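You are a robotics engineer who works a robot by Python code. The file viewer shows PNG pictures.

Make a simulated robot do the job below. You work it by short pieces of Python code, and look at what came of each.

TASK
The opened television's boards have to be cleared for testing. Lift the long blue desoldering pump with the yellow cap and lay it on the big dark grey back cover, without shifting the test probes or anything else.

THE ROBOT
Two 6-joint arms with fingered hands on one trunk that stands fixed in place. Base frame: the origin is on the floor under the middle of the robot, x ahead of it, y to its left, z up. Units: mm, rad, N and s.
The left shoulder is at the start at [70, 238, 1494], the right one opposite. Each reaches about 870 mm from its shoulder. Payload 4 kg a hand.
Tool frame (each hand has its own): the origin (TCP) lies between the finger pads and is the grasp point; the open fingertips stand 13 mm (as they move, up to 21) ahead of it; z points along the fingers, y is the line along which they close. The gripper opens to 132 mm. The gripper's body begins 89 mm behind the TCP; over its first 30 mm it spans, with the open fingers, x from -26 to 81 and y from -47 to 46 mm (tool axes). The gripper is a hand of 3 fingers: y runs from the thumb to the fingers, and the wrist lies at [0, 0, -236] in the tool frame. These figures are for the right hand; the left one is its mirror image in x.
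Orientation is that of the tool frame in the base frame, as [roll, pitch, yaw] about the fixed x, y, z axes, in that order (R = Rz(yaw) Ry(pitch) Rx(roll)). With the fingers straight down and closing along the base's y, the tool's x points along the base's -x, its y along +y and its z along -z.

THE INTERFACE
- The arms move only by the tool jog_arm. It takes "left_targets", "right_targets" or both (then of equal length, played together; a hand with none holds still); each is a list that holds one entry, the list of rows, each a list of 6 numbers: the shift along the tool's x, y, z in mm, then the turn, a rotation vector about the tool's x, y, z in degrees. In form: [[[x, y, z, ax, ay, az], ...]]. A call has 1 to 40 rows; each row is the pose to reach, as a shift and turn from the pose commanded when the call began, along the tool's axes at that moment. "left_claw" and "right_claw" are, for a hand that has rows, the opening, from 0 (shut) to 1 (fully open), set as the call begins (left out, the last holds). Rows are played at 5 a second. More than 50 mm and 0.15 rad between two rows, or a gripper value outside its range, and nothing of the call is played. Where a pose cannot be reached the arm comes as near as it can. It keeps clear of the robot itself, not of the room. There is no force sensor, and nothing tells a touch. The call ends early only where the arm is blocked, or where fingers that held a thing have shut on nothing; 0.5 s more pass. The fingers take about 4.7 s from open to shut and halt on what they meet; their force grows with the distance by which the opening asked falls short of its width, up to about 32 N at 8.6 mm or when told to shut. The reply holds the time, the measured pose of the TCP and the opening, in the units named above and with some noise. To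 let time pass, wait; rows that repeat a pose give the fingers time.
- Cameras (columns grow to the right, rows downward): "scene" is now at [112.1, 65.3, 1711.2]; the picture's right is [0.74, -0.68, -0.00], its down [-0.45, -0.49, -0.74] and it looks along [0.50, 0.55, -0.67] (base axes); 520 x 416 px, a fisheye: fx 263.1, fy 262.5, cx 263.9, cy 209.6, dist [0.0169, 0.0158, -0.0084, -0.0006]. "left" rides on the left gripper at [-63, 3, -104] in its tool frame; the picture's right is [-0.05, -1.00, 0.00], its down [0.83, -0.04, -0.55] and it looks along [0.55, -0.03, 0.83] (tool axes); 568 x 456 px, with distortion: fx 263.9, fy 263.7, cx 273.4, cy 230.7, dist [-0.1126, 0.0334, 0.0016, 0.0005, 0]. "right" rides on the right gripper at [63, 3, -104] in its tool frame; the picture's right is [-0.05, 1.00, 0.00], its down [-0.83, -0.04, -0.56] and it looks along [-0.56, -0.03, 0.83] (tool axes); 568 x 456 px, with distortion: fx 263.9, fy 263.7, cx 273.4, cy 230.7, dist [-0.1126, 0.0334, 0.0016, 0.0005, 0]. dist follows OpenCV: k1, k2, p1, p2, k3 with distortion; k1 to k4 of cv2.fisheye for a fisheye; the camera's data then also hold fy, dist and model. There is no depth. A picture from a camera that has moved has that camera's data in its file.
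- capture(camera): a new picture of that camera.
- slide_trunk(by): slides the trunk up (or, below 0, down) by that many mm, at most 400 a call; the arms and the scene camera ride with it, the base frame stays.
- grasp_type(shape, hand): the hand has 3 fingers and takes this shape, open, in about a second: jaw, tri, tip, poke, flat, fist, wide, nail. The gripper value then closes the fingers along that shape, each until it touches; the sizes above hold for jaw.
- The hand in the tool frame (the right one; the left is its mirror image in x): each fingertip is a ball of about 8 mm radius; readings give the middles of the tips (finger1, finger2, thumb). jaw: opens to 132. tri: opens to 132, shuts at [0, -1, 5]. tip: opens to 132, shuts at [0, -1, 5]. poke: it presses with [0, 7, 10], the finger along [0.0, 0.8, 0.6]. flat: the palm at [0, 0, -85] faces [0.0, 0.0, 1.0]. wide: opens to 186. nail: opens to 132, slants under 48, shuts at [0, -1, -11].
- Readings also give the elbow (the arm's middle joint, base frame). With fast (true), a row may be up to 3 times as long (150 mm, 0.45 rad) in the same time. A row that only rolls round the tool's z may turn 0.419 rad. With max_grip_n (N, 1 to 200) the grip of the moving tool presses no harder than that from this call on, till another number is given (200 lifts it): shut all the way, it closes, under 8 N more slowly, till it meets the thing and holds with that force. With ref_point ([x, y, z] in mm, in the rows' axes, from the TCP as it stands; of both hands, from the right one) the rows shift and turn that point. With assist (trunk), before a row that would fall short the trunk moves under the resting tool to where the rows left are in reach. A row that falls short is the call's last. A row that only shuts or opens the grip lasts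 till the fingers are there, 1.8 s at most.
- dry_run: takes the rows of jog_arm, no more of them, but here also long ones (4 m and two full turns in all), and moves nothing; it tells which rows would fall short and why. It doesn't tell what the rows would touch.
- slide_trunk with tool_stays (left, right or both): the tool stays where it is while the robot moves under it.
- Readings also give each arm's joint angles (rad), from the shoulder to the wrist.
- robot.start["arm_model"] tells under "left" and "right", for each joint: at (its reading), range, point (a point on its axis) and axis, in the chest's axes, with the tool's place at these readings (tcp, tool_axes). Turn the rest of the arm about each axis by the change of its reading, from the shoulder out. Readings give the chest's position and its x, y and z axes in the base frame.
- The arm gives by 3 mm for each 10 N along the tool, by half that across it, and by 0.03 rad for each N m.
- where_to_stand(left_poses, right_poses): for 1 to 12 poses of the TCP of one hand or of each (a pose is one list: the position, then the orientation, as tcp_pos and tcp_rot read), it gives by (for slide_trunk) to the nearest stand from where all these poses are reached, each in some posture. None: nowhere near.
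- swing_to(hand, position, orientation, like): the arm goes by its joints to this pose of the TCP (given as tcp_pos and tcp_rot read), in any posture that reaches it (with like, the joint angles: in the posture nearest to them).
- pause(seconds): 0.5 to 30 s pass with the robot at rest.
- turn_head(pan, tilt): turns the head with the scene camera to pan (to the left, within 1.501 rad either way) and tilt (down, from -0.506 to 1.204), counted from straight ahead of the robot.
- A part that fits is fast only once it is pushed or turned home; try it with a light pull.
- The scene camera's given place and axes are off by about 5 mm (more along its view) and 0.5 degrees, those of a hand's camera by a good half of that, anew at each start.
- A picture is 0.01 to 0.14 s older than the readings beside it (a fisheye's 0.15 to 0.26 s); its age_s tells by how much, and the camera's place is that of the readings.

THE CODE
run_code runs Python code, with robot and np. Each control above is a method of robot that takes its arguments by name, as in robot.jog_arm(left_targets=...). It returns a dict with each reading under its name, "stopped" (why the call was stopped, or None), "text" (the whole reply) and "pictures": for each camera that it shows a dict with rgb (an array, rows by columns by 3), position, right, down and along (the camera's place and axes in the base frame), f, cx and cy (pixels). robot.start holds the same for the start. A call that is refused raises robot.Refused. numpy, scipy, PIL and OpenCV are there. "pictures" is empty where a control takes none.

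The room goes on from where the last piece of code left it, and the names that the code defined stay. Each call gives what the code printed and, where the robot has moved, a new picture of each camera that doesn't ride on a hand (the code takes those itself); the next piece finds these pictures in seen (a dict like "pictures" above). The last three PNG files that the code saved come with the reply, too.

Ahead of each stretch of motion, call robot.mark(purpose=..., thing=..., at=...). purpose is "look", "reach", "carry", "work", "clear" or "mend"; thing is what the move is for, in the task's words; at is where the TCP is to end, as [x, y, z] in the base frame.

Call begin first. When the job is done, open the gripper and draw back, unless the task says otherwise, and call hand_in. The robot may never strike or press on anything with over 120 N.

Request:
begin()

```text
The code runs in /workdir/runs/start0.
time: 0.0
left_tcp_pos: [380.9, 509.5, 965.4]
left_tcp_rot: [-3.14, -0.003, 3.141]
left_width: 131.8
left_shape: jaw
left_fingertips: [[-12.2, 74.6, 5.0], [12.6, 73.4, 5.2], [0.0, -74.7, 4.1]]
left_joint angles: [-0.127, 0.826, 0.0, 1.513, 0.833, -1.401, 1.527]
left_elbow: [71.5, 474.7, 1273.7]
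right_tcp_pos: [544.4, -236.4, 1030.7]
right_tcp_rot: [-3.14, -0.003, -3.141]
right_width: 131.9
right_shape: jaw
right_fingertips: [[11.9, 73.9, 4.4], [-12.0, 74.2, 5.4], [0.0, -75.4, 3.9]]
right_joint angles: [0.426, 0.0, 0.0, 1.41, 0.0, -1.834, -1.571]
right_elbow: [229.4, -239.7, 1214.2]
trunk travel left (down, up): [-940.0, 0.0]
chest position: [3.0, 1.8, 1494.0]
chest axes: [[1.0, 0.0, -0.0021], [0.0, 1.0, -0.001], [0.0021, 0.001, 1.0]]
head pan, tilt: [0.827, 0.731]
at 0 s; pictures: scene
```

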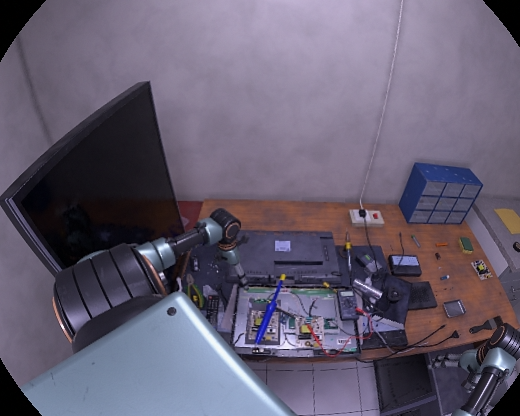

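```python
from PIL import Image
import cv2
print(robot.start.keys())
P={}
for c in ['scene','left','right']:
    r=robot.capture(camera=c)
    P[c]=r['pictures'][c]
    print(c,{k:v for k,v in P[c].items() if k!='rgb'})
Image.fromarray(P['scene']['rgb'][190:380,170:450]).resize((1400,950),Image.BICUBIC).save('s.png')
Image.fromarray(P['left']['rgb']).resize((1136,912),Image.BICUBIC).save('l.png')
Image.fromarray(P['right']['rgb']).resize((1136,912),Image.BICUBIC).save('r.png')
print(robot.start['arm_model'])
```

```text
dict_keys(['stopped', 'text', 'time', 'left_tcp_pos', 'left_tcp_rot', 'left_width', 'left_shape', 'left_fingertips', 'left_joint angles', 'left_elbow', 'right_tcp_pos', 'right_tcp_rot', 'right_width', 'right_shape', 'right_fingertips', 'right_joint angles', 'right_elbow', 'trunk travel left (down, up)', 'chest position', 'chest axes', 'head pan, tilt', 'pictures', 'arm_model'])
scene {'position': array([ 112.1,   65.3, 1711.2]), 'right': array([ 0.7363, -0.6766, -0.0009]), 'down': array([-0.4531, -0.492 , -0.7434]), 'along': array([ 0.5026,  0.5478, -0.6688]), 'f': 263.1, 'cx': 263.9, 'cy': 209.6, 'fy': 262.5, 'dist': array([ 0.0169,  0.0158, -0.0084, -0.0006]), 'model': 'fisheye', 'age_s': 0.213}
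left {'position': array([ 443.1,  512.9, 1068.1]), 'right': array([ 0.0536, -0.9986,  0.0025]), 'down': array([-0.8293, -0.0431,  0.5572]), 'along': array([-0.5562, -0.0319, -0.8304]), 'f': 263.9, 'cx': 273.4, 'cy': 230.7, 'fy': 263.7, 'dist': array([-0.1126,  0.0334,  0.0016,  0.0005,  0.    ]), 'model': 'radial', 'age_s': 0.036}
right {'position': array([ 482.1, -233.5, 1134.9]), 'right': array([ 5.090e-02,  9.987e-01, -8.000e-04]), 'down': array([ 0.8313, -0.0419,  0.5543]), 'along': array([ 0.5535, -0.0289, -0.8324]), 'f': 263.9, 'cx': 273.4, 'cy': 230.7, 'fy': 263.7, 'dist': array([-0.1126,  0.0334,  0.0016,  0.0005,  0.    ]), 'model': 'radial', 'age_s': 0.017}
{'left': {'at': [-0.12828, 0.82537, 0.0, 1.51268, 0.83182, -1.4022, 1.52734], 'range': [[-1.15192, 2.96706], [-0.40143, 2.56563], [0.0, 0.0], [0.03491, 2.51327], [-2.86234, 2.86234], [-2.00713, 2.00713], [-3.00197, 3.00197]], 'point': [[66.8, 166.4, 0.7], [66.8, 236.2, 0.8], [58.6, 306.9, -63.8], [69.1, 471.9, -218.4], [164.3, 498.2, -254.9], [375.7, 507.4, -290.2], [375.9, 507.5, -345.2]], 'axis': [[0.0, -1.0, -0.001], [0.9921, 0.0001, -0.1258], [0.0, 0.0, 0.0], [-0.0924, -0.6775, -0.7297], [-0.9854, -0.0428, 0.1646], [0.0433, -0.9991, -0.0008], [-0.0033, -0.001, 1.0]], 'slides': [False, False, False, False, False, False, False], 'tcp': [376.5, 507.7, -526.5], 'tool_axes': [[-1.0, 0.0001, -0.0033], [0.0001, 1.0, 0.001], [0.0033, 0.001, -1.0]]}, 'right': {'at': [0.42534, -0.00035, 0.0, 1.41075, -0.00052, -1.83504, -1.57132], 'range': [[-1.15192, 2.96706], [-0.40143, 2.56563], [0.0, 0.0], [0.03491, 2.51327], [-2.86234, 2.86234], [-2.00713, 2.00713], [-3.00197, 3.00197]], 'point': [[66.8, -169.4, 0.4], [66.8, -239.2, 0.3], [106.7, -239.0, -87.2], [226.9, -238.8, -278.9], [332.2, -238.8, -281.1], [539.1, -238.8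, -224.4], [539.3, -238.8, -279.4]], 'axis': [[0.0, -1.0, -0.001], [-0.91, 0.0004, -0.4147], [0.0, 0.0, 0.0], [0.0001, -1.0, -0.0013], [0.9644, -0.0002, 0.2643], [0.0, -1.0, -0.0007], [0.0033, 0.0007, -1.0]], 'slides': [False, False, False, False, False, False, False], 'tcp': [539.9, -238.6, -460.8], 'tool_axes': [[-1.0, -0.0006, -0.0033], [-0.0006, 1.0, 0.0007], [0.0033, 0.0007, -1.0]]}}
at 0 s; pictures: s.png, l.png, r.png
```

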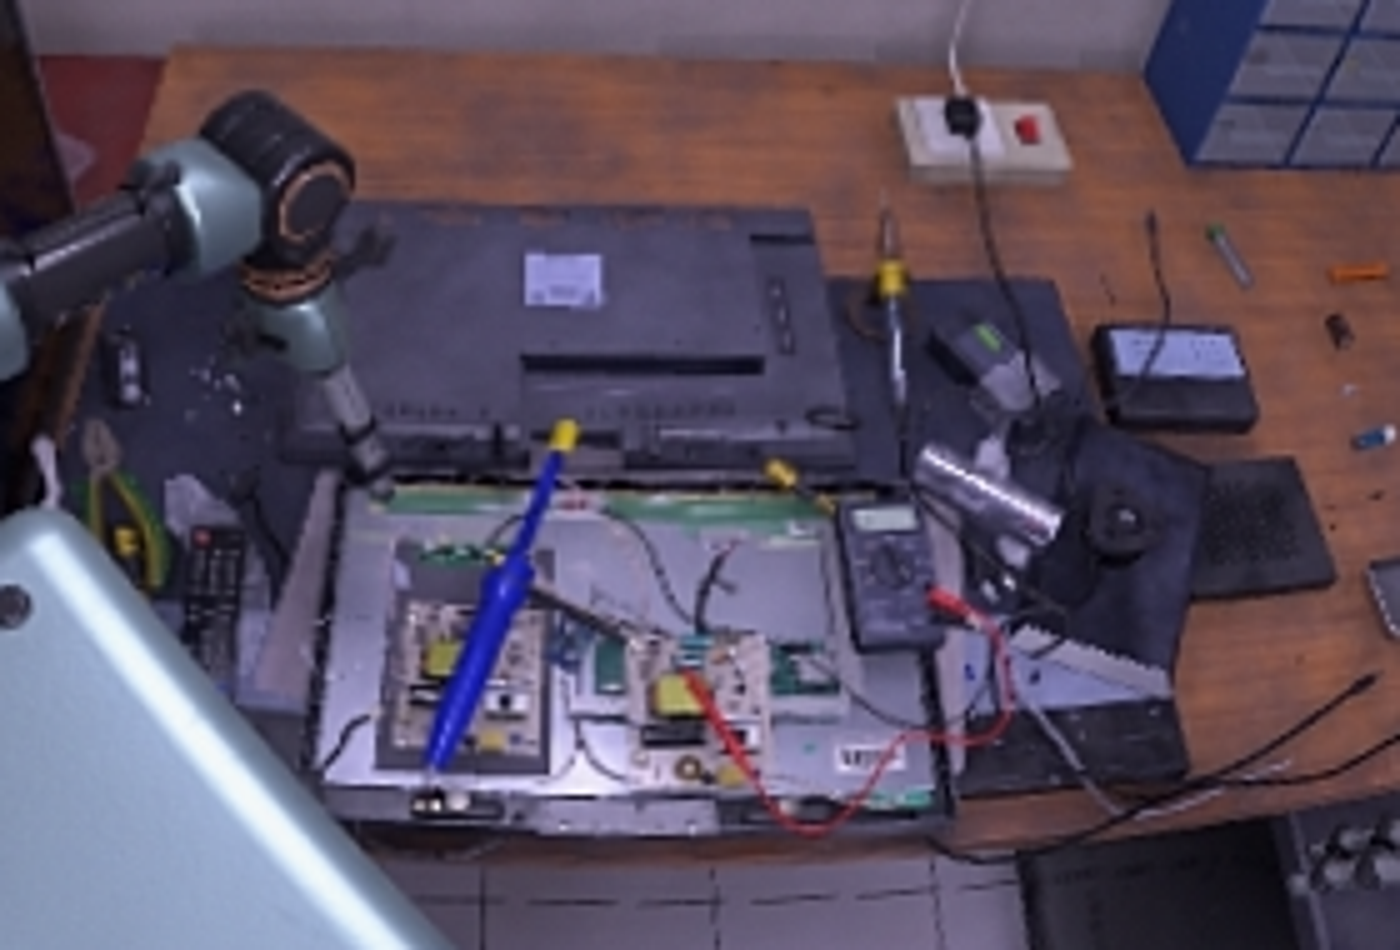

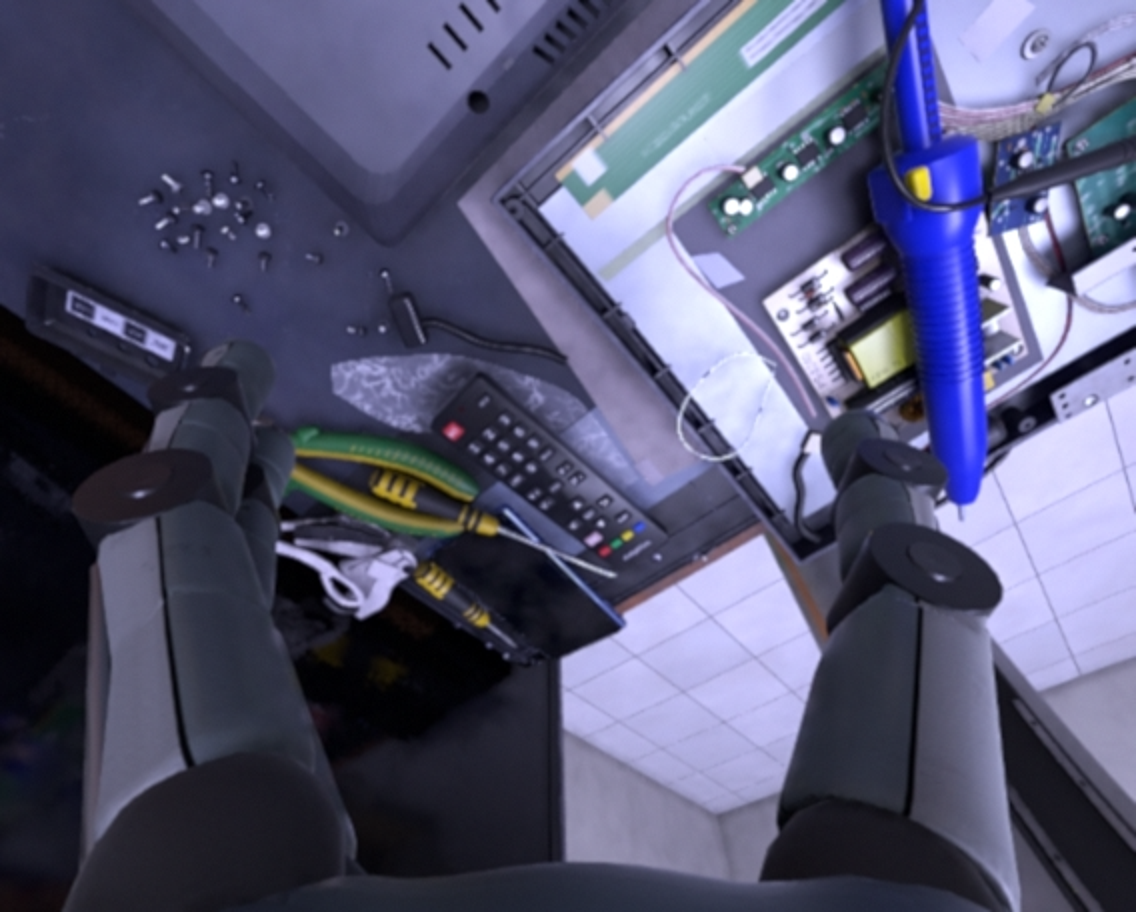

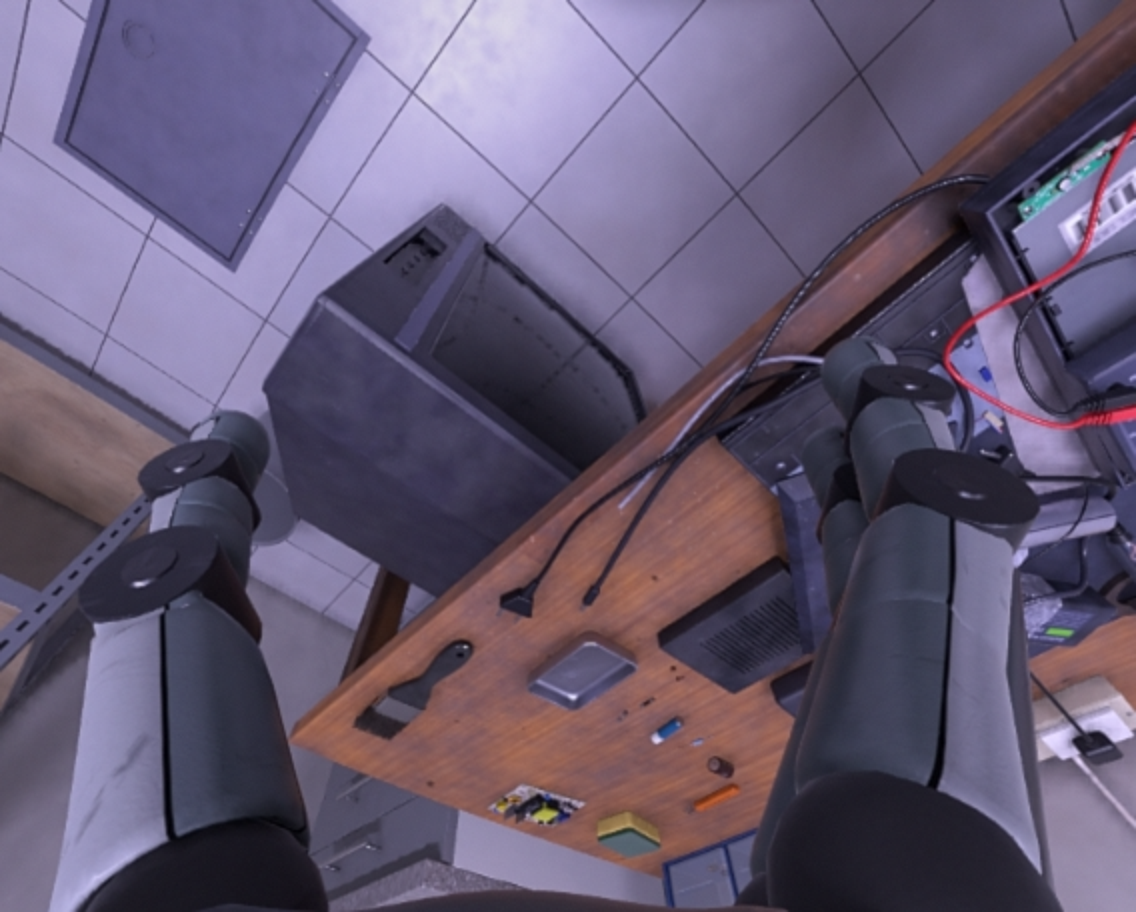

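```python
def stack(c,n=8):
    ims=[robot.capture(camera=c)['pictures'][c] for i in range(n)]
    p=dict(ims[-1]); p['rgb']=np.mean([i['rgb'].astype(float) for i in ims],0).round().astype(np.uint8)
    for k in ['position','right','down','along']: p[k]=np.mean([i[k] for i in ims],0)
    return p
S0=stack('scene');L0=stack('left')
def crop(p,x0,y0,x1,y1,s,name,gamma=1):
    im=p['rgb'][y0:y1,x0:x1]
    im=(255*(im/255.)**gamma).astype(np.uint8)
    Image.fromarray(im).resize(((x1-x0)*s,(y1-y0)*s),Image.LANCZOS).save(name)
crop(S0,240,265,340,360,12,'s.png',0.8)
crop(L0,400,0,568,140,8,'l.png',0.8)
crop(L0,400,110,568,280,7,'l2.png',0.8)
```

```text
at 0 s; pictures: s.png, l.png, l2.png
```

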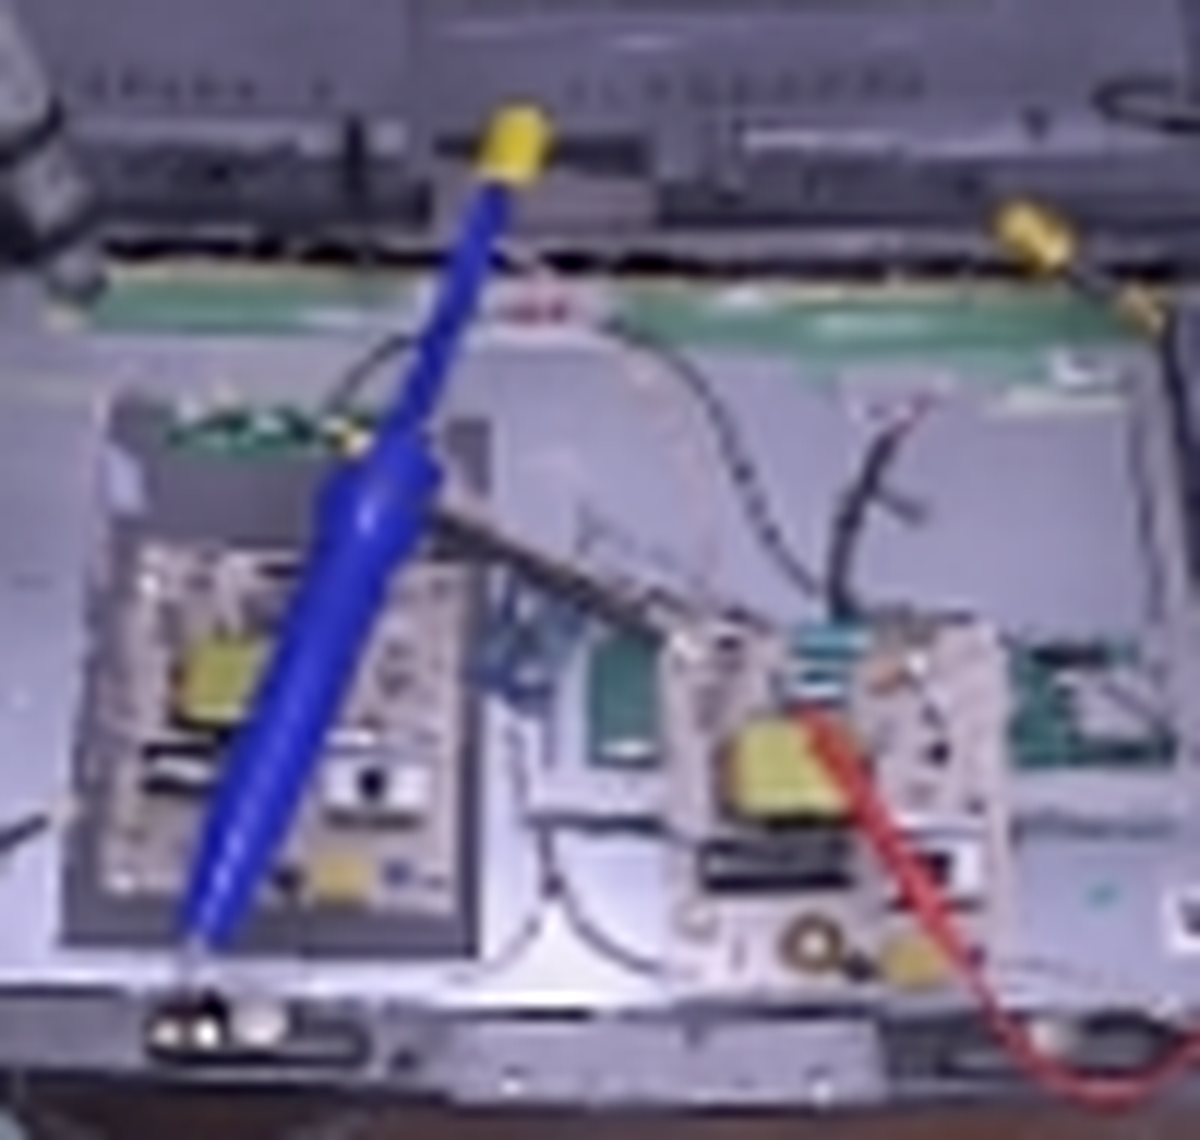

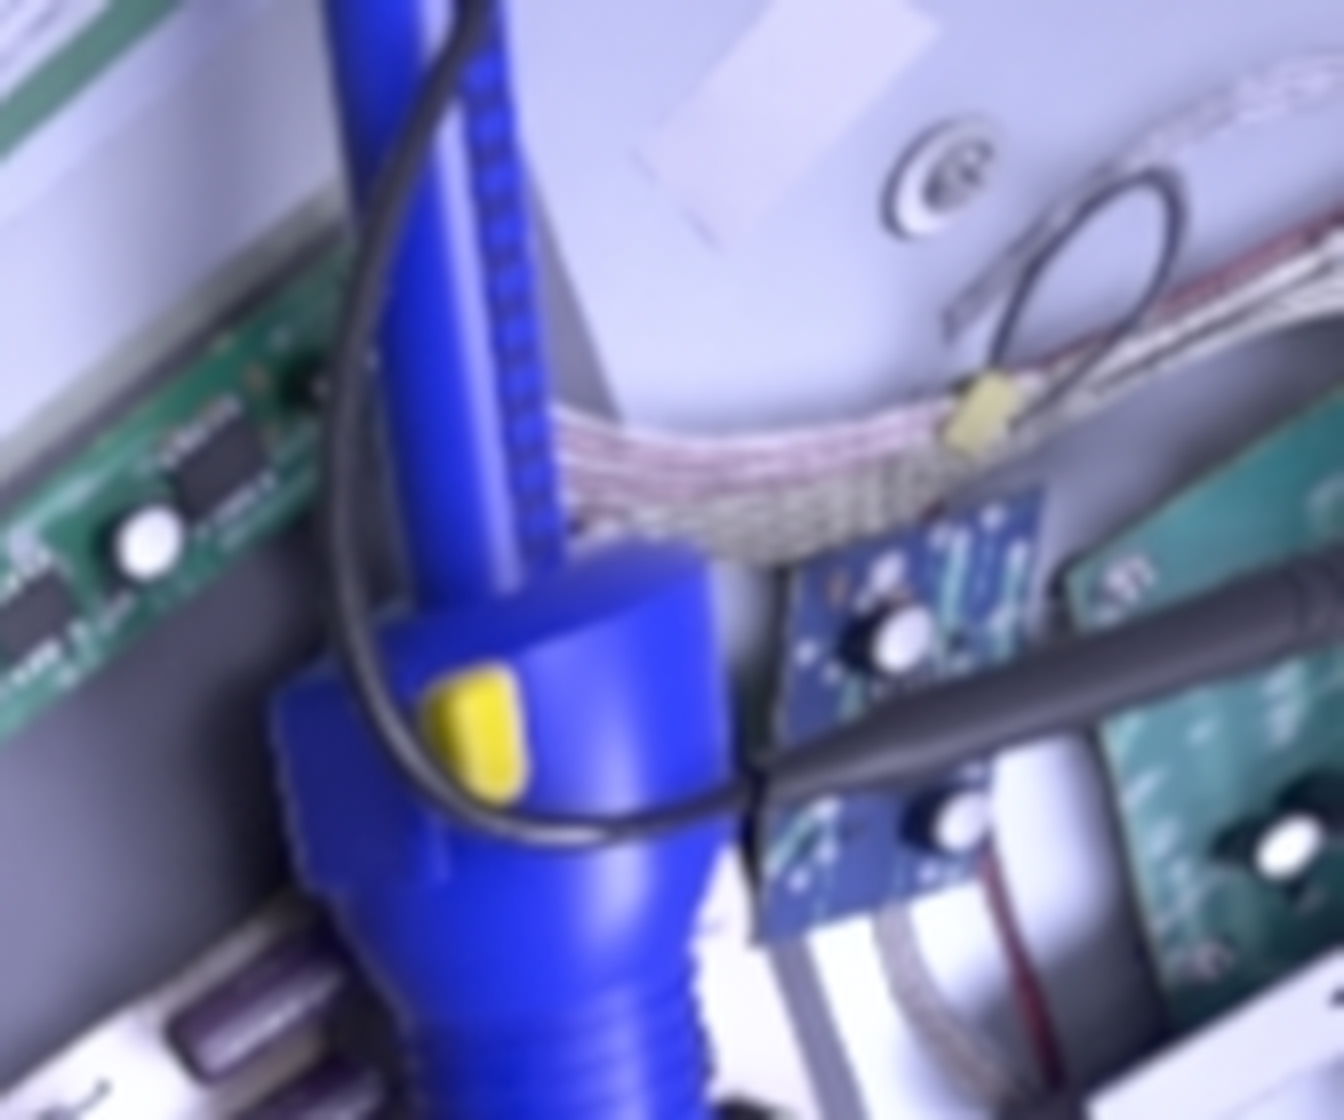

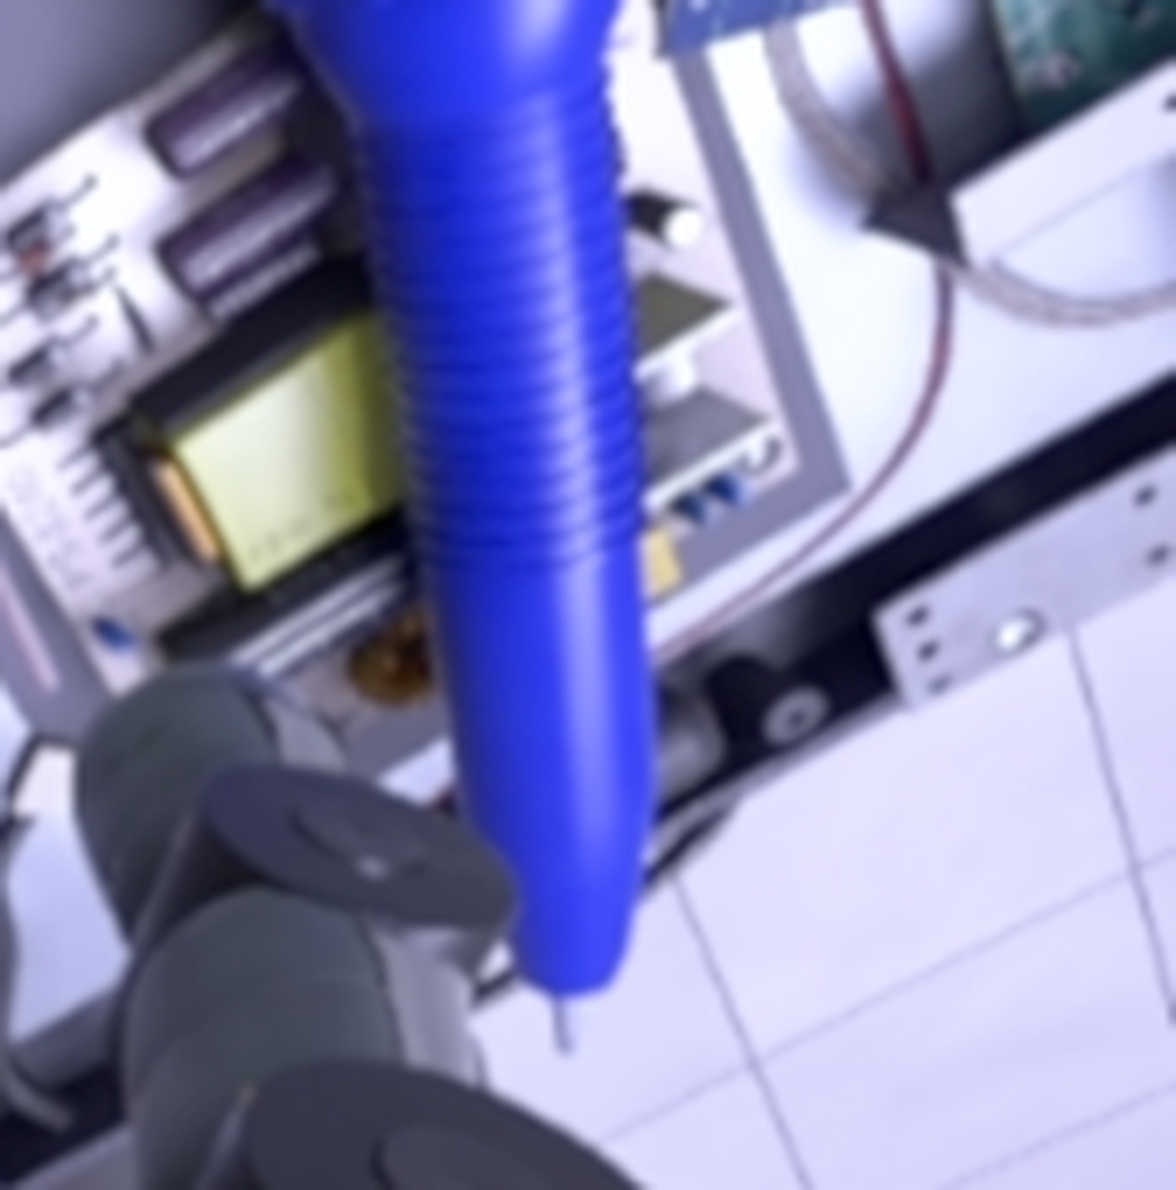

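```python
from scipy.spatial.transform import Rotation as Rot
def K(p): return np.array([[p['f'],0,p['cx']],[0,p['fy'],p['cy']],[0,0,1.]])
def RC(p): return np.array([p['right'],p['down'],p['along']]).T
def ray(p,uv):
    uv=np.array(uv,float).reshape(-1,1,2)
    if p['model']=='fisheye': n=cv2.fisheye.undistortPoints(uv,K(p),np.array(p['dist']))
    else: n=cv2.undistortPointsIter(uv,K(p),np.array(p['dist']),None,None,(3,100,1e-9))
    n=n.reshape(-1,2); d=np.c_[n,np.ones(len(n))]@RC(p).T
    d/=np.linalg.norm(d,axis=1)[:,None]
    return d[0] if len(d)==1 else d
def proj(p,X):
    X=(np.array(X,float).reshape(-1,3)-p['position'])@RC(p)
    if p['model']=='fisheye': uv,_=cv2.fisheye.projectPoints(X.reshape(-1,1,3),np.zeros(3),np.zeros(3),K(p),np.array(p['dist']))
    else: uv,_=cv2.projectPoints(X.reshape(-1,1,3),np.zeros(3),np.zeros(3),K(p),np.array(p['dist']))
    return uv.reshape(-1,2)
def tri(*obs):
    A=np.zeros((3,3));b=np.zeros(3)
    for p,uv in obs:
        d=ray(p,uv);M=np.eye(3)-np.outer(d,d);A+=M;b+=M@p['position']
    X=np.linalg.solve(A,b)
    return X.round(1),[round(float(np.linalg.norm(np.cross(X-p['position'],ray(p,uv)))),1) for p,uv in obs]
def onz(p,uv,z):
    d=ray(p,uv);return (p['position']+d*(z-p['position'][2])/d[2]).round(1)
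s=lambda x,y:(240+x/12-.5,265+y/12-.5)
l=lambda x,y:(400+x/8-.5,y/8-.5)
l2=lambda x,y:(400+x/7-.5,110+y/7-.5)
print('blue tip',tri((S0,s(203,940)),(L0,l2(565,985))))
print('button',tri((S0,s(348,437)),(L0,l(480,730))))
print('head/plunger',tri((S0,s(400,440)),(L0,l(490,600))))
print('transformer corner far-left',tri((S0,s(190,645)),(L0,l2(175,440))))
print('transformer corner near-left',tri((S0,s(182,715)),(L0,l2(245,590))))
print('probe tail',tri((S0,s(440,520)),(L0,l(780,785))))
print('cover corner',tri((S0,(170+280/5,190+462/5)),(L0,(388/2,245/2))))
print('remote red',tri((S0,(170+203/5-.5,190+538/5-.5)),(L0,(453/2-.5,431/2-.5))))
print('dark sheet corner',tri((S0,s(478,955)),(L0,l2(850,487))))
crop(S0,215,215,355,300,10,'s.png',0.7)
crop(S0,260,280,300,320,24,'s2.png',0.7)
```

```text
blue tip (array([294. , 294.7, 869. ]), [3.7, 3.7])
button (array([432.2, 384. , 871.7]), [5.0, 5.0])
head/plunger (array([444.8, 378. , 859.6]), [2.3, 2.3])
transformer corner far-left (array([360.4, 372.2, 844.6]), [6.1, 6.1])
transformer corner near-left (array([342. , 355.9, 847.9]), [5.3, 5.3])
probe tail (array([432.5, 348.1, 865.8]), [2.6, 2.6])
cover corner (array([385.9, 589.7, 797.5]), [1.8, 1.8])
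remote red (array([291.8, 560.4, 819.6]), [4.6, 4.6])
dark sheet corner (array([357.5, 250.4, 827.3]), [4.3, 4.3])
at 0 s; pictures: s.png, s2.png
```

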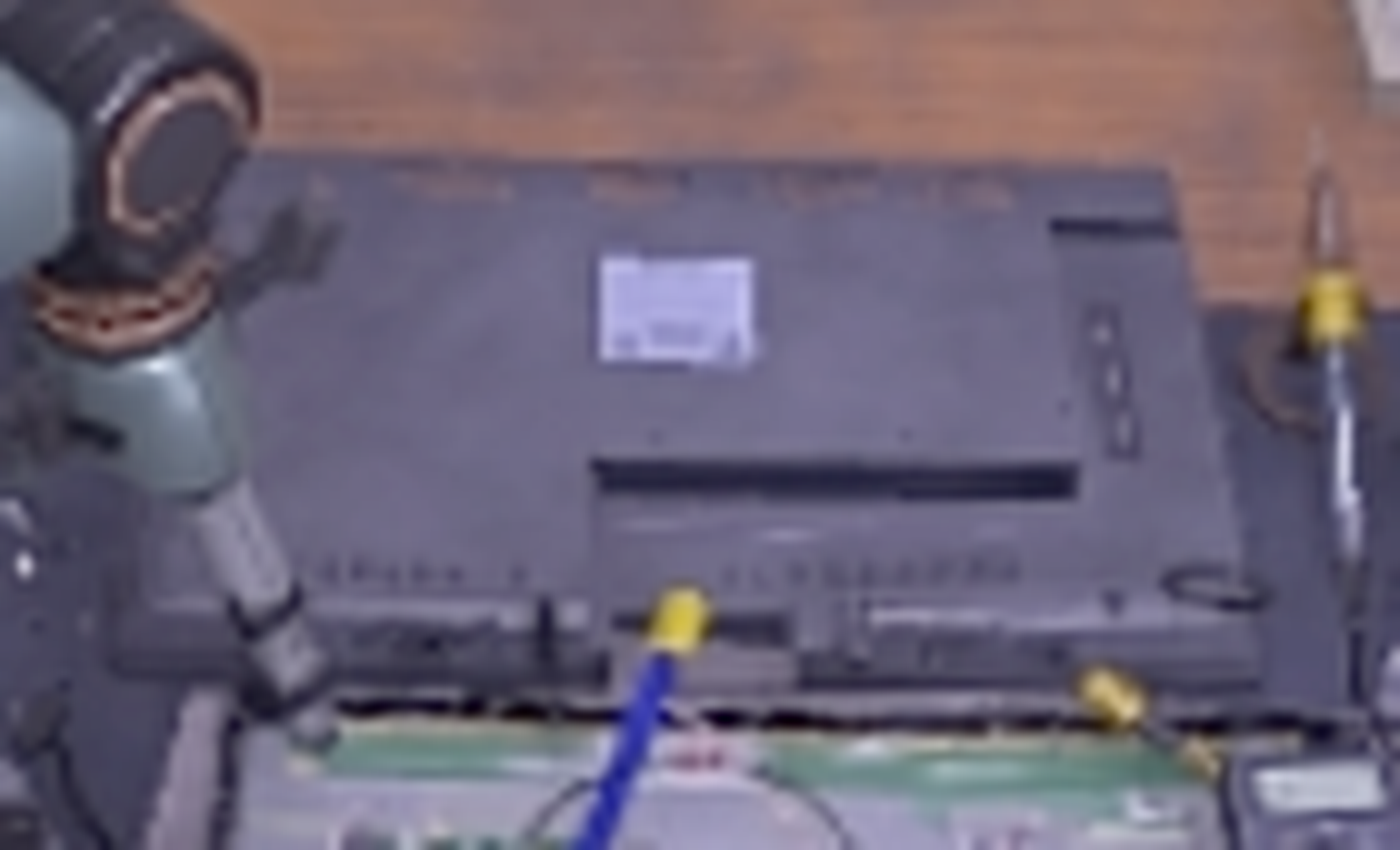

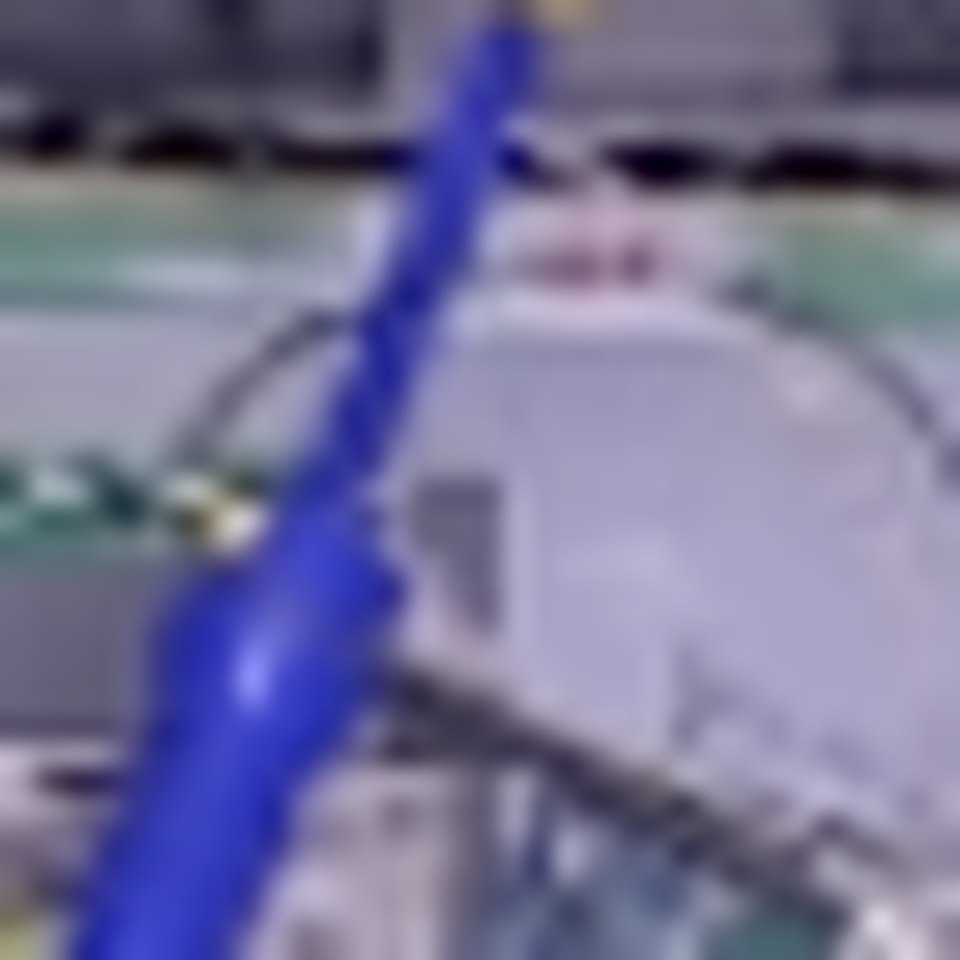

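```python
from scipy.spatial.transform import Slerp
def Rdown(yaw): return Rot.from_euler('z',yaw,degrees=True)*Rot.from_matrix(np.diag([-1,1,-1.]))
cmd={'p':np.array(robot.start['left_tcp_pos'],float),'R':Rot.from_euler('xyz',robot.start['left_tcp_rot'])}
def rows_for(poses):
    Ri=cmd['R'].inv()
    return [list(map(float,np.r_[Ri.apply(np.array(p)-cmd['p']),(Ri*R).as_rotvec(degrees=True)])) for p,R in poses]
def seg(p0,R0,p1,R1,n,ease=True):
    sl=Slerp([0,1],Rot.concatenate([R0,R1]));out=[]
    for i in range(1,n+1):
        t=i/n
        if ease: t=t*t*(3-2*t)
        out.append((np.array(p0)+(np.array(p1)-np.array(p0))*t,sl(min(1,t))))
    return out
def play(poses,**kw):
    r=robot.jog_arm(left_targets=[rows_for(poses)],**kw)
    if r['stopped'] is None: cmd['p'],cmd['R']=np.array(poses[-1][0],float),poses[-1][1]
    print('stopped',r['stopped'],'t',r['time'],'pos',r['left_tcp_pos'],'rot',r['left_tcp_rot'],'w',r['left_width'],'cmd',cmd['p'].round(1))
    return r
def dry(poses): print(robot.dry_run(left_targets=[rows_for(poses)])['text'])
path=seg(cmd['p'],cmd['R'],[445,410,985],Rdown(29),8)
dry(path+[([385,345,960],Rdown(29)),([385,345,860],Rdown(29)),([385,345,960],Rdown(29)),([560,560,950],Rdown(-30)),([560,560,860],Rdown(-30))])
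robot.mark(purpose='reach',thing='blue desoldering pump',at=[445,410,985])
r=play(path)
L1=stack('left')
crop(L1,0,0,568,456,2,'l.png',0.9)
```

```text
left hand would fall short: row 12, 13 (row 12: the arm is stretched; short by 25.0 mm and 0.087 rad; the last pose is in reach with the trunk moved by -150.0 mm; with assist the robot looks for a place from which the rows are in reach)
left fingertips at the last pose, as now bent (base frame): [[606.0, 617.0, 856.0], [586.0, 629.0, 856.0], [521.0, 494.0, 857.0]]
stopped None t 2.8 pos [443.8, 408.9, 986.7] rot [-3.141, 0.003, -2.635] w 131.8 cmd [445. 410. 985.]
at 3 s; pictures: scene, l.png
```

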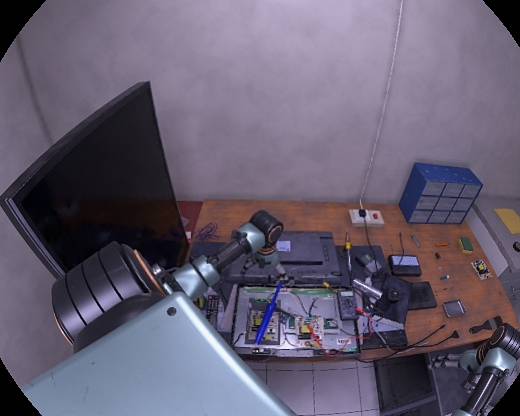

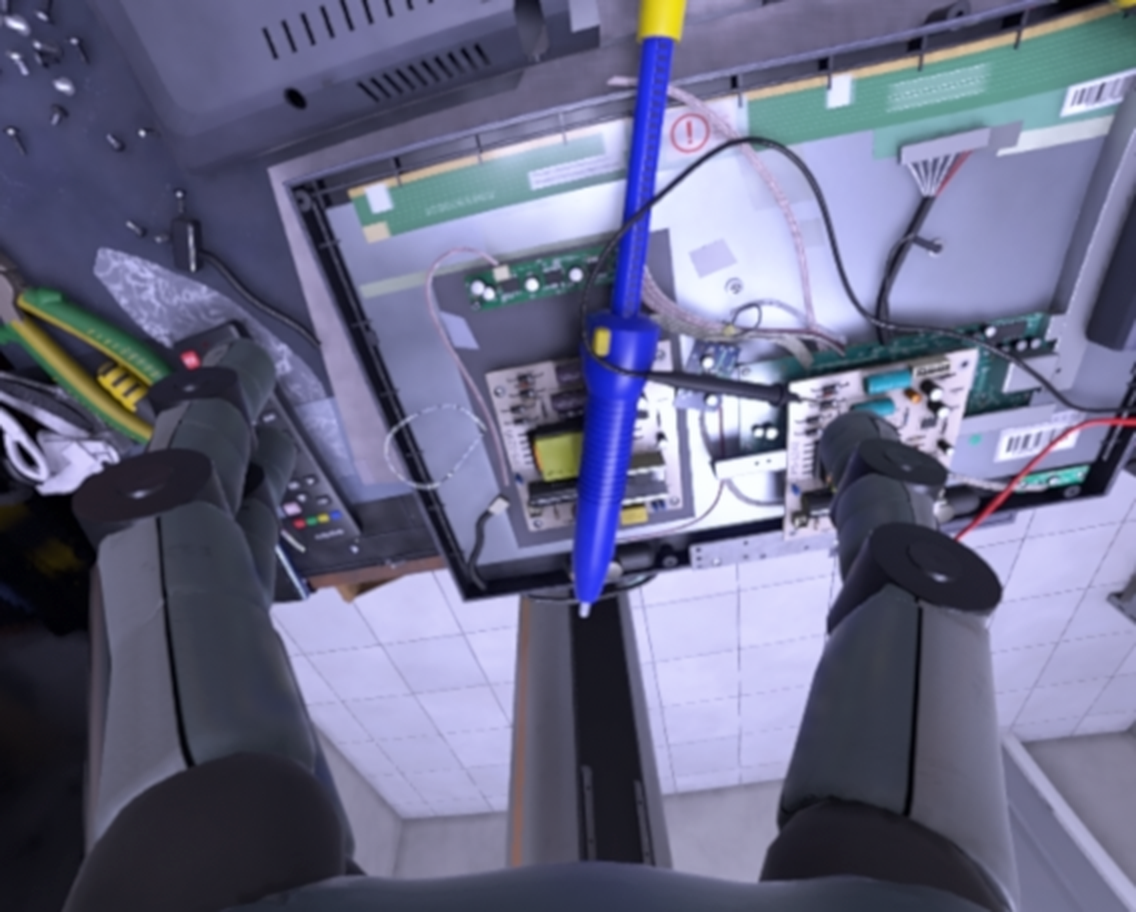

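```python
S1=stack('scene')
crop(L1,270,50,410,210,8,'l.png',0.8)
crop(L1,235,160,365,315,8,'l2.png',0.8)
crop(S1,180,205,360,365,7,'s.png',0.8)
print(L1['position'],L0['position'])
```

```text
[ 496.5  441.5 1091. ] [ 443.1  512.9 1068.1]
at 3 s; pictures: l.png, l2.png, s.png
```

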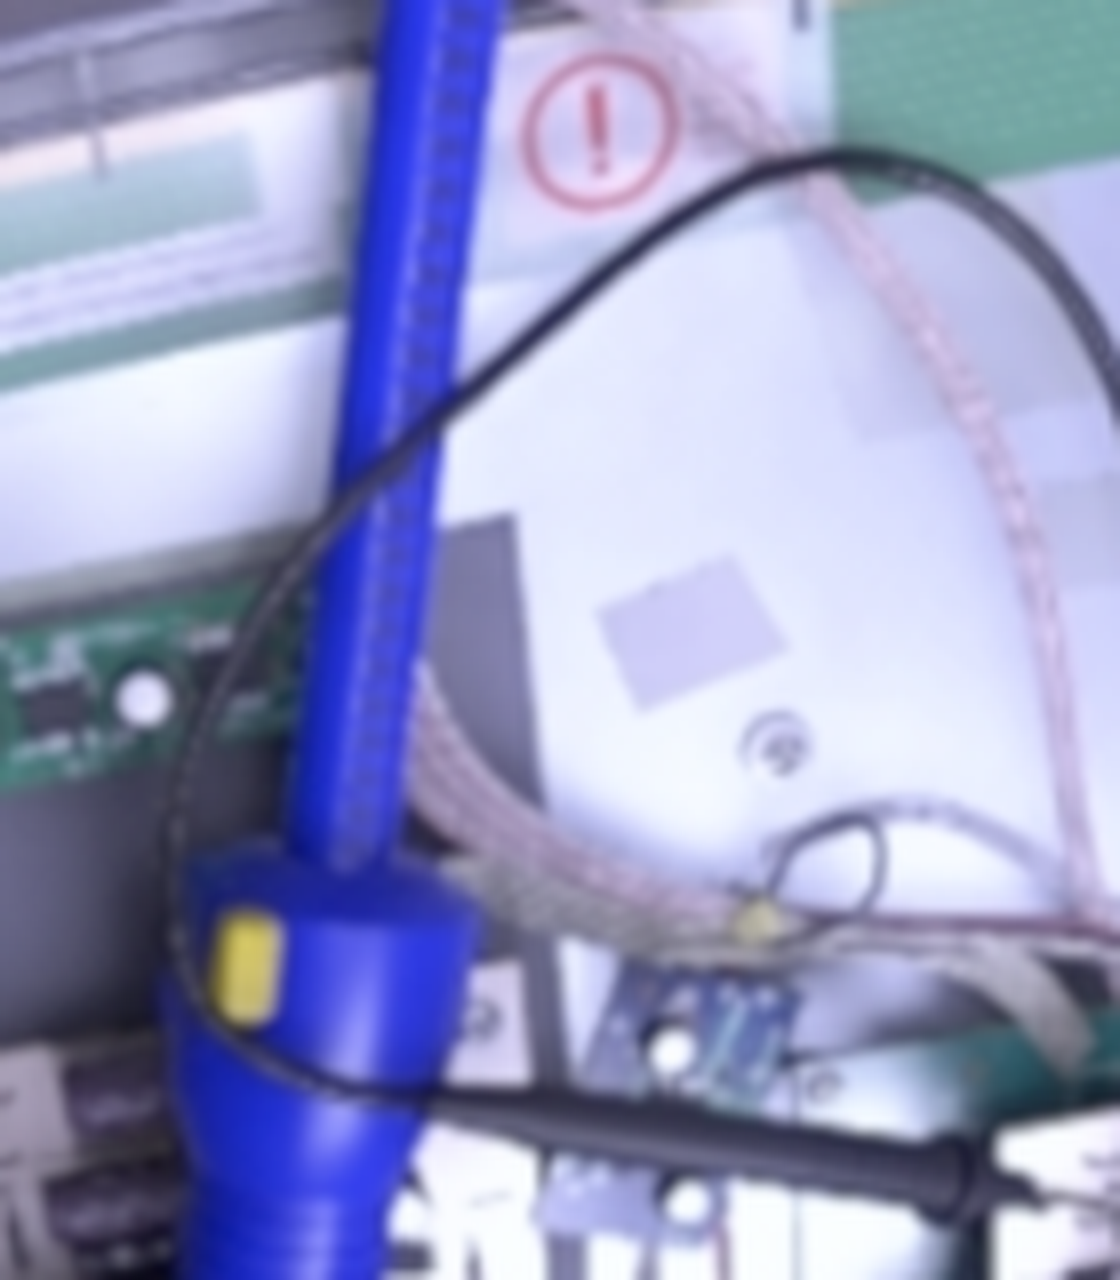

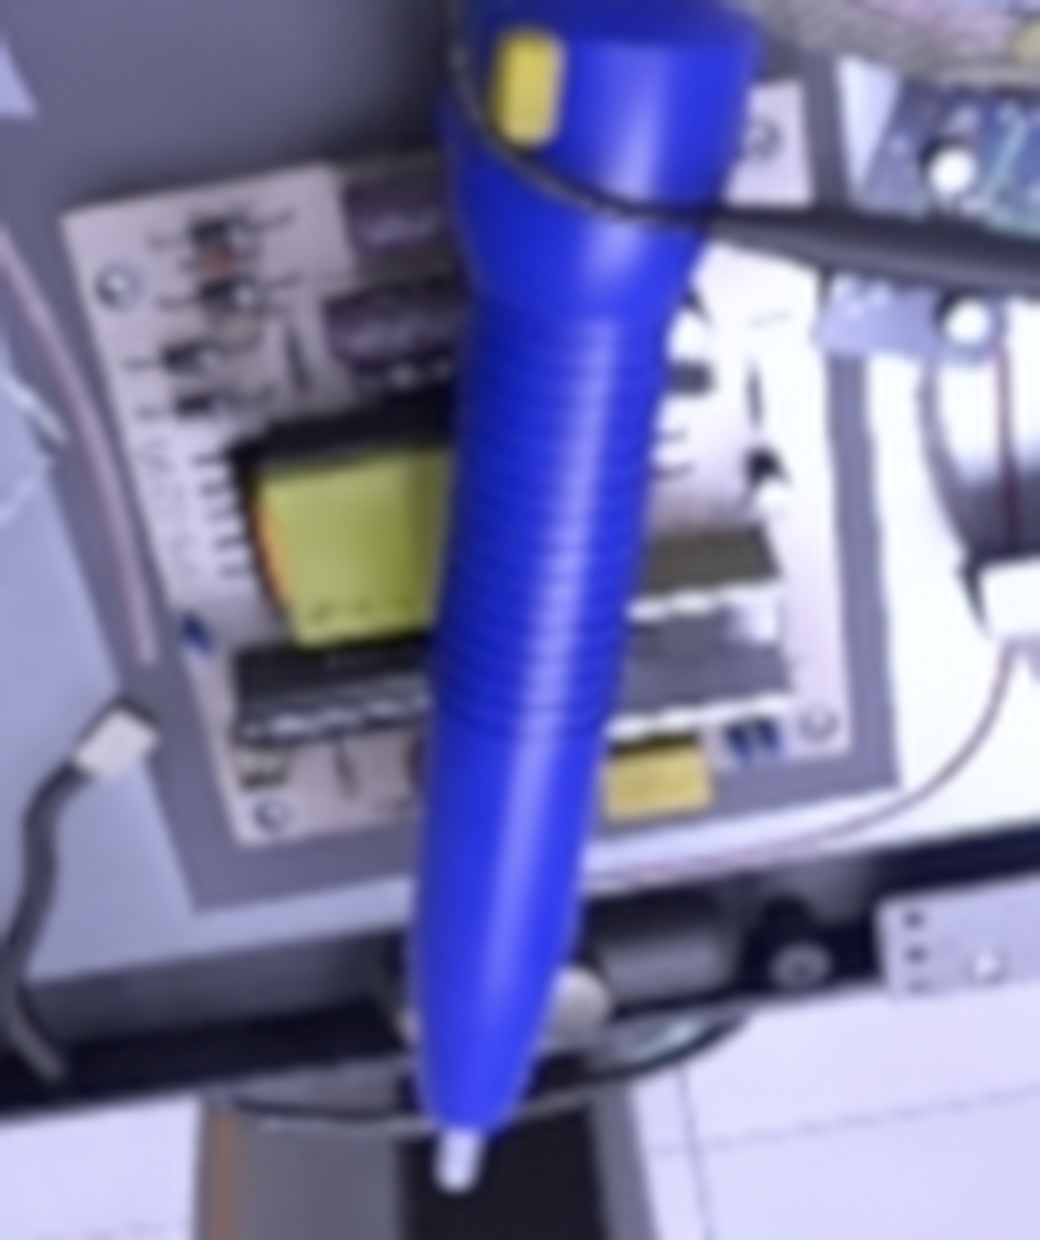

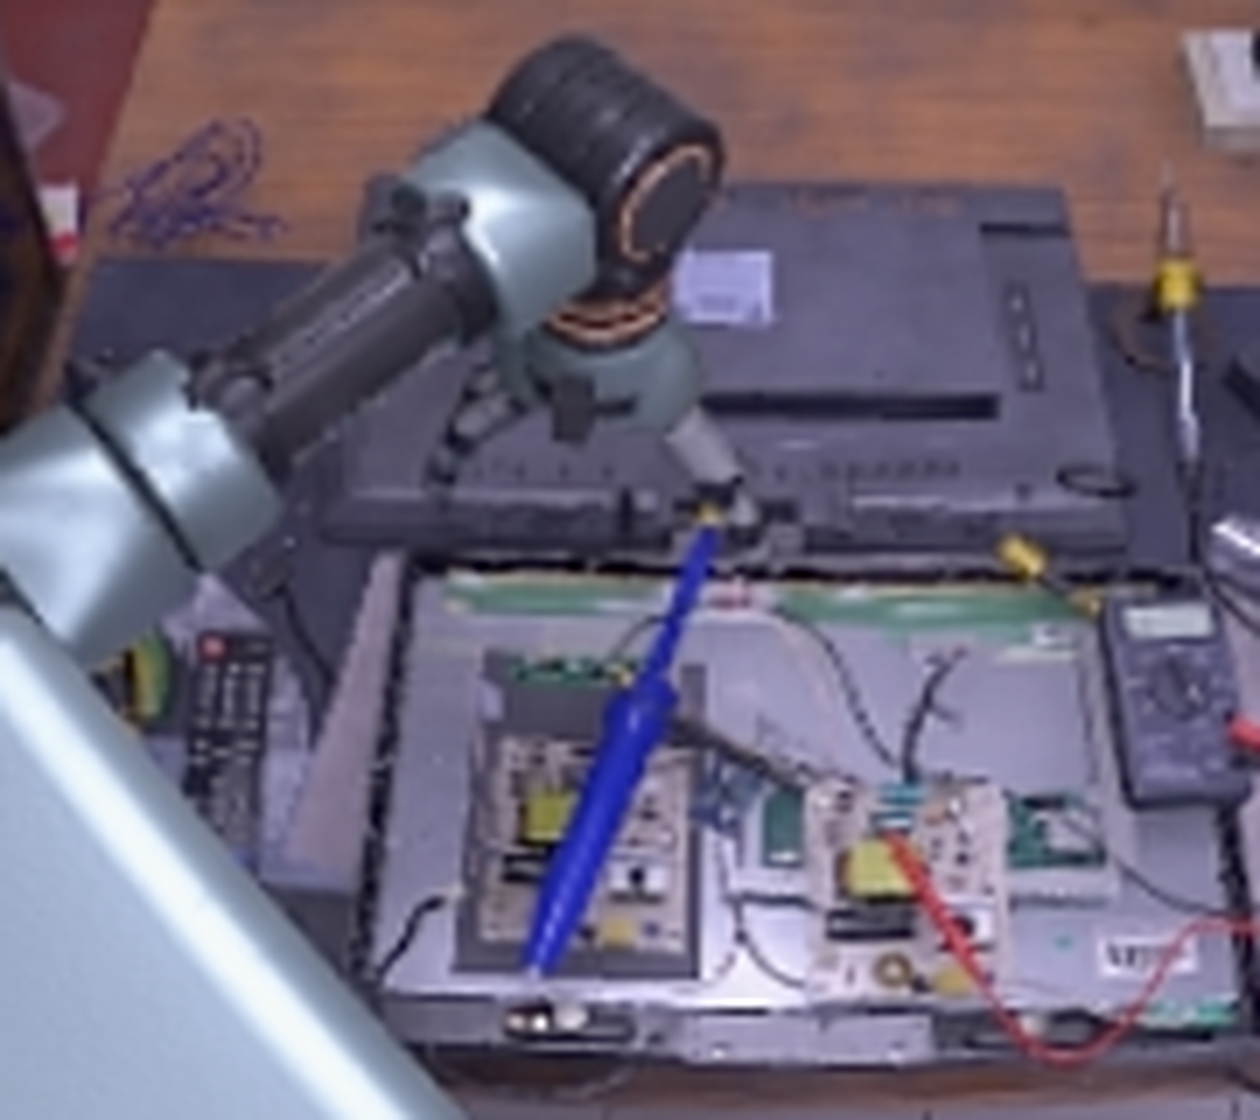

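```python
a=lambda x,y:(270+x/8-.5,50+y/8-.5)
b=lambda x,y:(235+x/8-.5,160+y/8-.5)
h=lambda x,y:(x/2-.5,y/2-.5)
pairs={'button':(l(485,730),a(248,968)),
'cap1 blue board':(l(903,638),a(672,1052)),
'cap2 blue board':(l(962,822),a(688,1200)),
'green cap':(l(148,543),a(143,698)),
'screw':(l(955,180),a(785,750)),
'yellow tie':(l(985,412),a(757,920)),
'transf far-left':(l2(175,440),b(262,472)),
'transf near-left':(l2(245,590),b(303,645)),
'sheet corner':(l2(850,487),b(900,787)),
'blue tip':(l2(568,985),b(465,1125)),
'plunger base':(l(485,590),a(340,850)),
'boss':(l2(795,715),b(800,965)),
'cover hole':(h(478,101),h(295,97)),
'remote red':(h(453,431),h(190,358)),
'board corner':(h(763,300),b(62,217)),
'probe tail':(l(770,788),a(440,1103)),
'heatsink1 corner':(l2(730,305),b(778,577)),
'heatsink2 corner':(l2(770,420),b(790,695)),
'vent first low':(h(449,68),h(275,58)),
'vent first top':(h(430,43),h(264,29)),
}
for k,(u0,u1) in pairs.items():
    X,e=tri((L0,u0),(L1,u1)); print(k,X,e,((proj(S0,X)[0]+.5-[240,265])*12).round())
lead0=np.array([l(*p) for p in [(770,788),(700,810),(620,830),(560,835),(490,818),(430,780),(385,720),(352,640),(338,540),(338,430),(352,330),(380,230),(415,140),(450,70),(480,5)]])
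lead1=np.array([a(*p) for p in [(440,1103),(380,1095),(320,1080),(260,1055),(212,1020),(185,970),(175,900),(178,820),(195,745),(230,665),(275,590),(330,520),(400,455),(460,400),(540,325),(620,258),(700,205),(780,168),(850,158)]])
def dens(P,n=30):
    return np.vstack([np.linspace(P[i],P[i+1],n) for i in range(len(P)-1)])
D1=dens(lead1); R1=ray(L1,D1); B=L1['position']-L0['position']
for u in lead0:
    n=np.cross(B,ray(L0,u)); n/=np.linalg.norm(n); e=R1@n
    idx=np.where(np.sign(e[1:])!=np.sign(e[:-1]))[0]
    if len(idx)==0: idx=[np.argmin(abs(e))]
    print(u.round(),[tri((L0,u),(L1,D1[i])) for i in idx])
```

```text
button [436.7 375.7 863.3] [0.4, 0.4] [393. 452.]
cap1 blue board [448.6 310.7 828.7] [0.6, 0.6] [568. 617.]
cap2 blue board [432.3 293.2 827.6] [1.0, 1.0] [571. 690.]
green cap [449.5 396.7 830.9] [0.9, 0.9] [374. 432.]
screw [486.9 321.2 819.7] [1.1, 1.1] [629. 530.]
yellow tie [468.4 312.5 826.9] [0.9, 0.9] [610. 575.]
transf far-left [366.  368.5 842.9] [1.1, 1.1] [233. 641.]
transf near-left [343.4 347.7 840.3] [0.5, 0.5] [223. 738.]
sheet corner [359.1 240.3 819.9] [0.5, 0.5] [520. 978.]
blue tip [293.1 286.2 863.8] [0.2, 0.2] [236. 968.]
plunger base [449.  369.  844.7] [1.4, 1.4] [436. 470.]
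boss [322.5 233.3 826.2] [0.6, 0.6] [ 445. 1071.]
cover hole [451.3 540.2 832.4] [1.2, 1.2] [ 78. 146.]
remote red [299.7 555.6 826.1] [1.2, 1.2] [-315.  385.]
board corner [378.6 408.3 827. ] [0.3, 0.3] [177. 550.]
probe tail [435.1 347.3 864.7] [0.8, 0.8] [456. 514.]
heatsink1 corner [390.2 297.1 842. ] [0.8, 0.8] [462. 752.]
heatsink2 corner [375.2 282.7 842.4] [0.5, 0.5] [460. 817.]
vent first low [461.4 550.2 837.5] [1.1, 1.1] [ 81. 102.]
vent first top [468.8 556.5 838.8] [1.0, 1.0] [86. 76.]
[496.  98.] [(array([435.1, 347.3, 864.7]), [0.8, 0.8])]
[487. 101.] [(array([431.6, 341.6, 850.2]), [0.5, 0.5])]
[477. 103.] [(array([428.1, 342.9, 842.5]), [0.0, 0.0])]
[470. 104.] [(array([427.8, 358.3, 855. ]), [0.0, 0.0])]
[461. 102.] [(array([429.1, 371.1, 862.3]), [0.1, 0.1])]
[453.  97.] [(array([431.8, 379.3, 863.8]), [0.1, 0.1])]
[448.  90.] [(array([436.2, 384.6, 862.2]), [0.0, 0.0])]
[444.  80.] [(array([442.3, 389. , 860.2]), [0.0, 0.0])]
[442.  67.] [(array([450. , 392.9, 859.5]), [0.0, 0.0])]
[442.  53.] [(array([458.3, 395. , 857.7]), [0.1, 0.1])]
[444.  41.] [(array([465.9, 395.6, 856. ]), [0.0, 0.0])]
[447.  28.] [(array([473.1, 395.8, 855.7]), [0.0, 0.0])]
[451.  17.] [(array([479.4, 395.3, 855.7]), [0.0, 0.0])]
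[456.   8.] [(array([483.9, 394.5, 856.2]), [0.1, 0.1])]
[460.   0.] [(array([488.3, 393.1, 854.9]), [0.1, 0.1])]
at 3 s; pictures: none, as the robot has not moved
```

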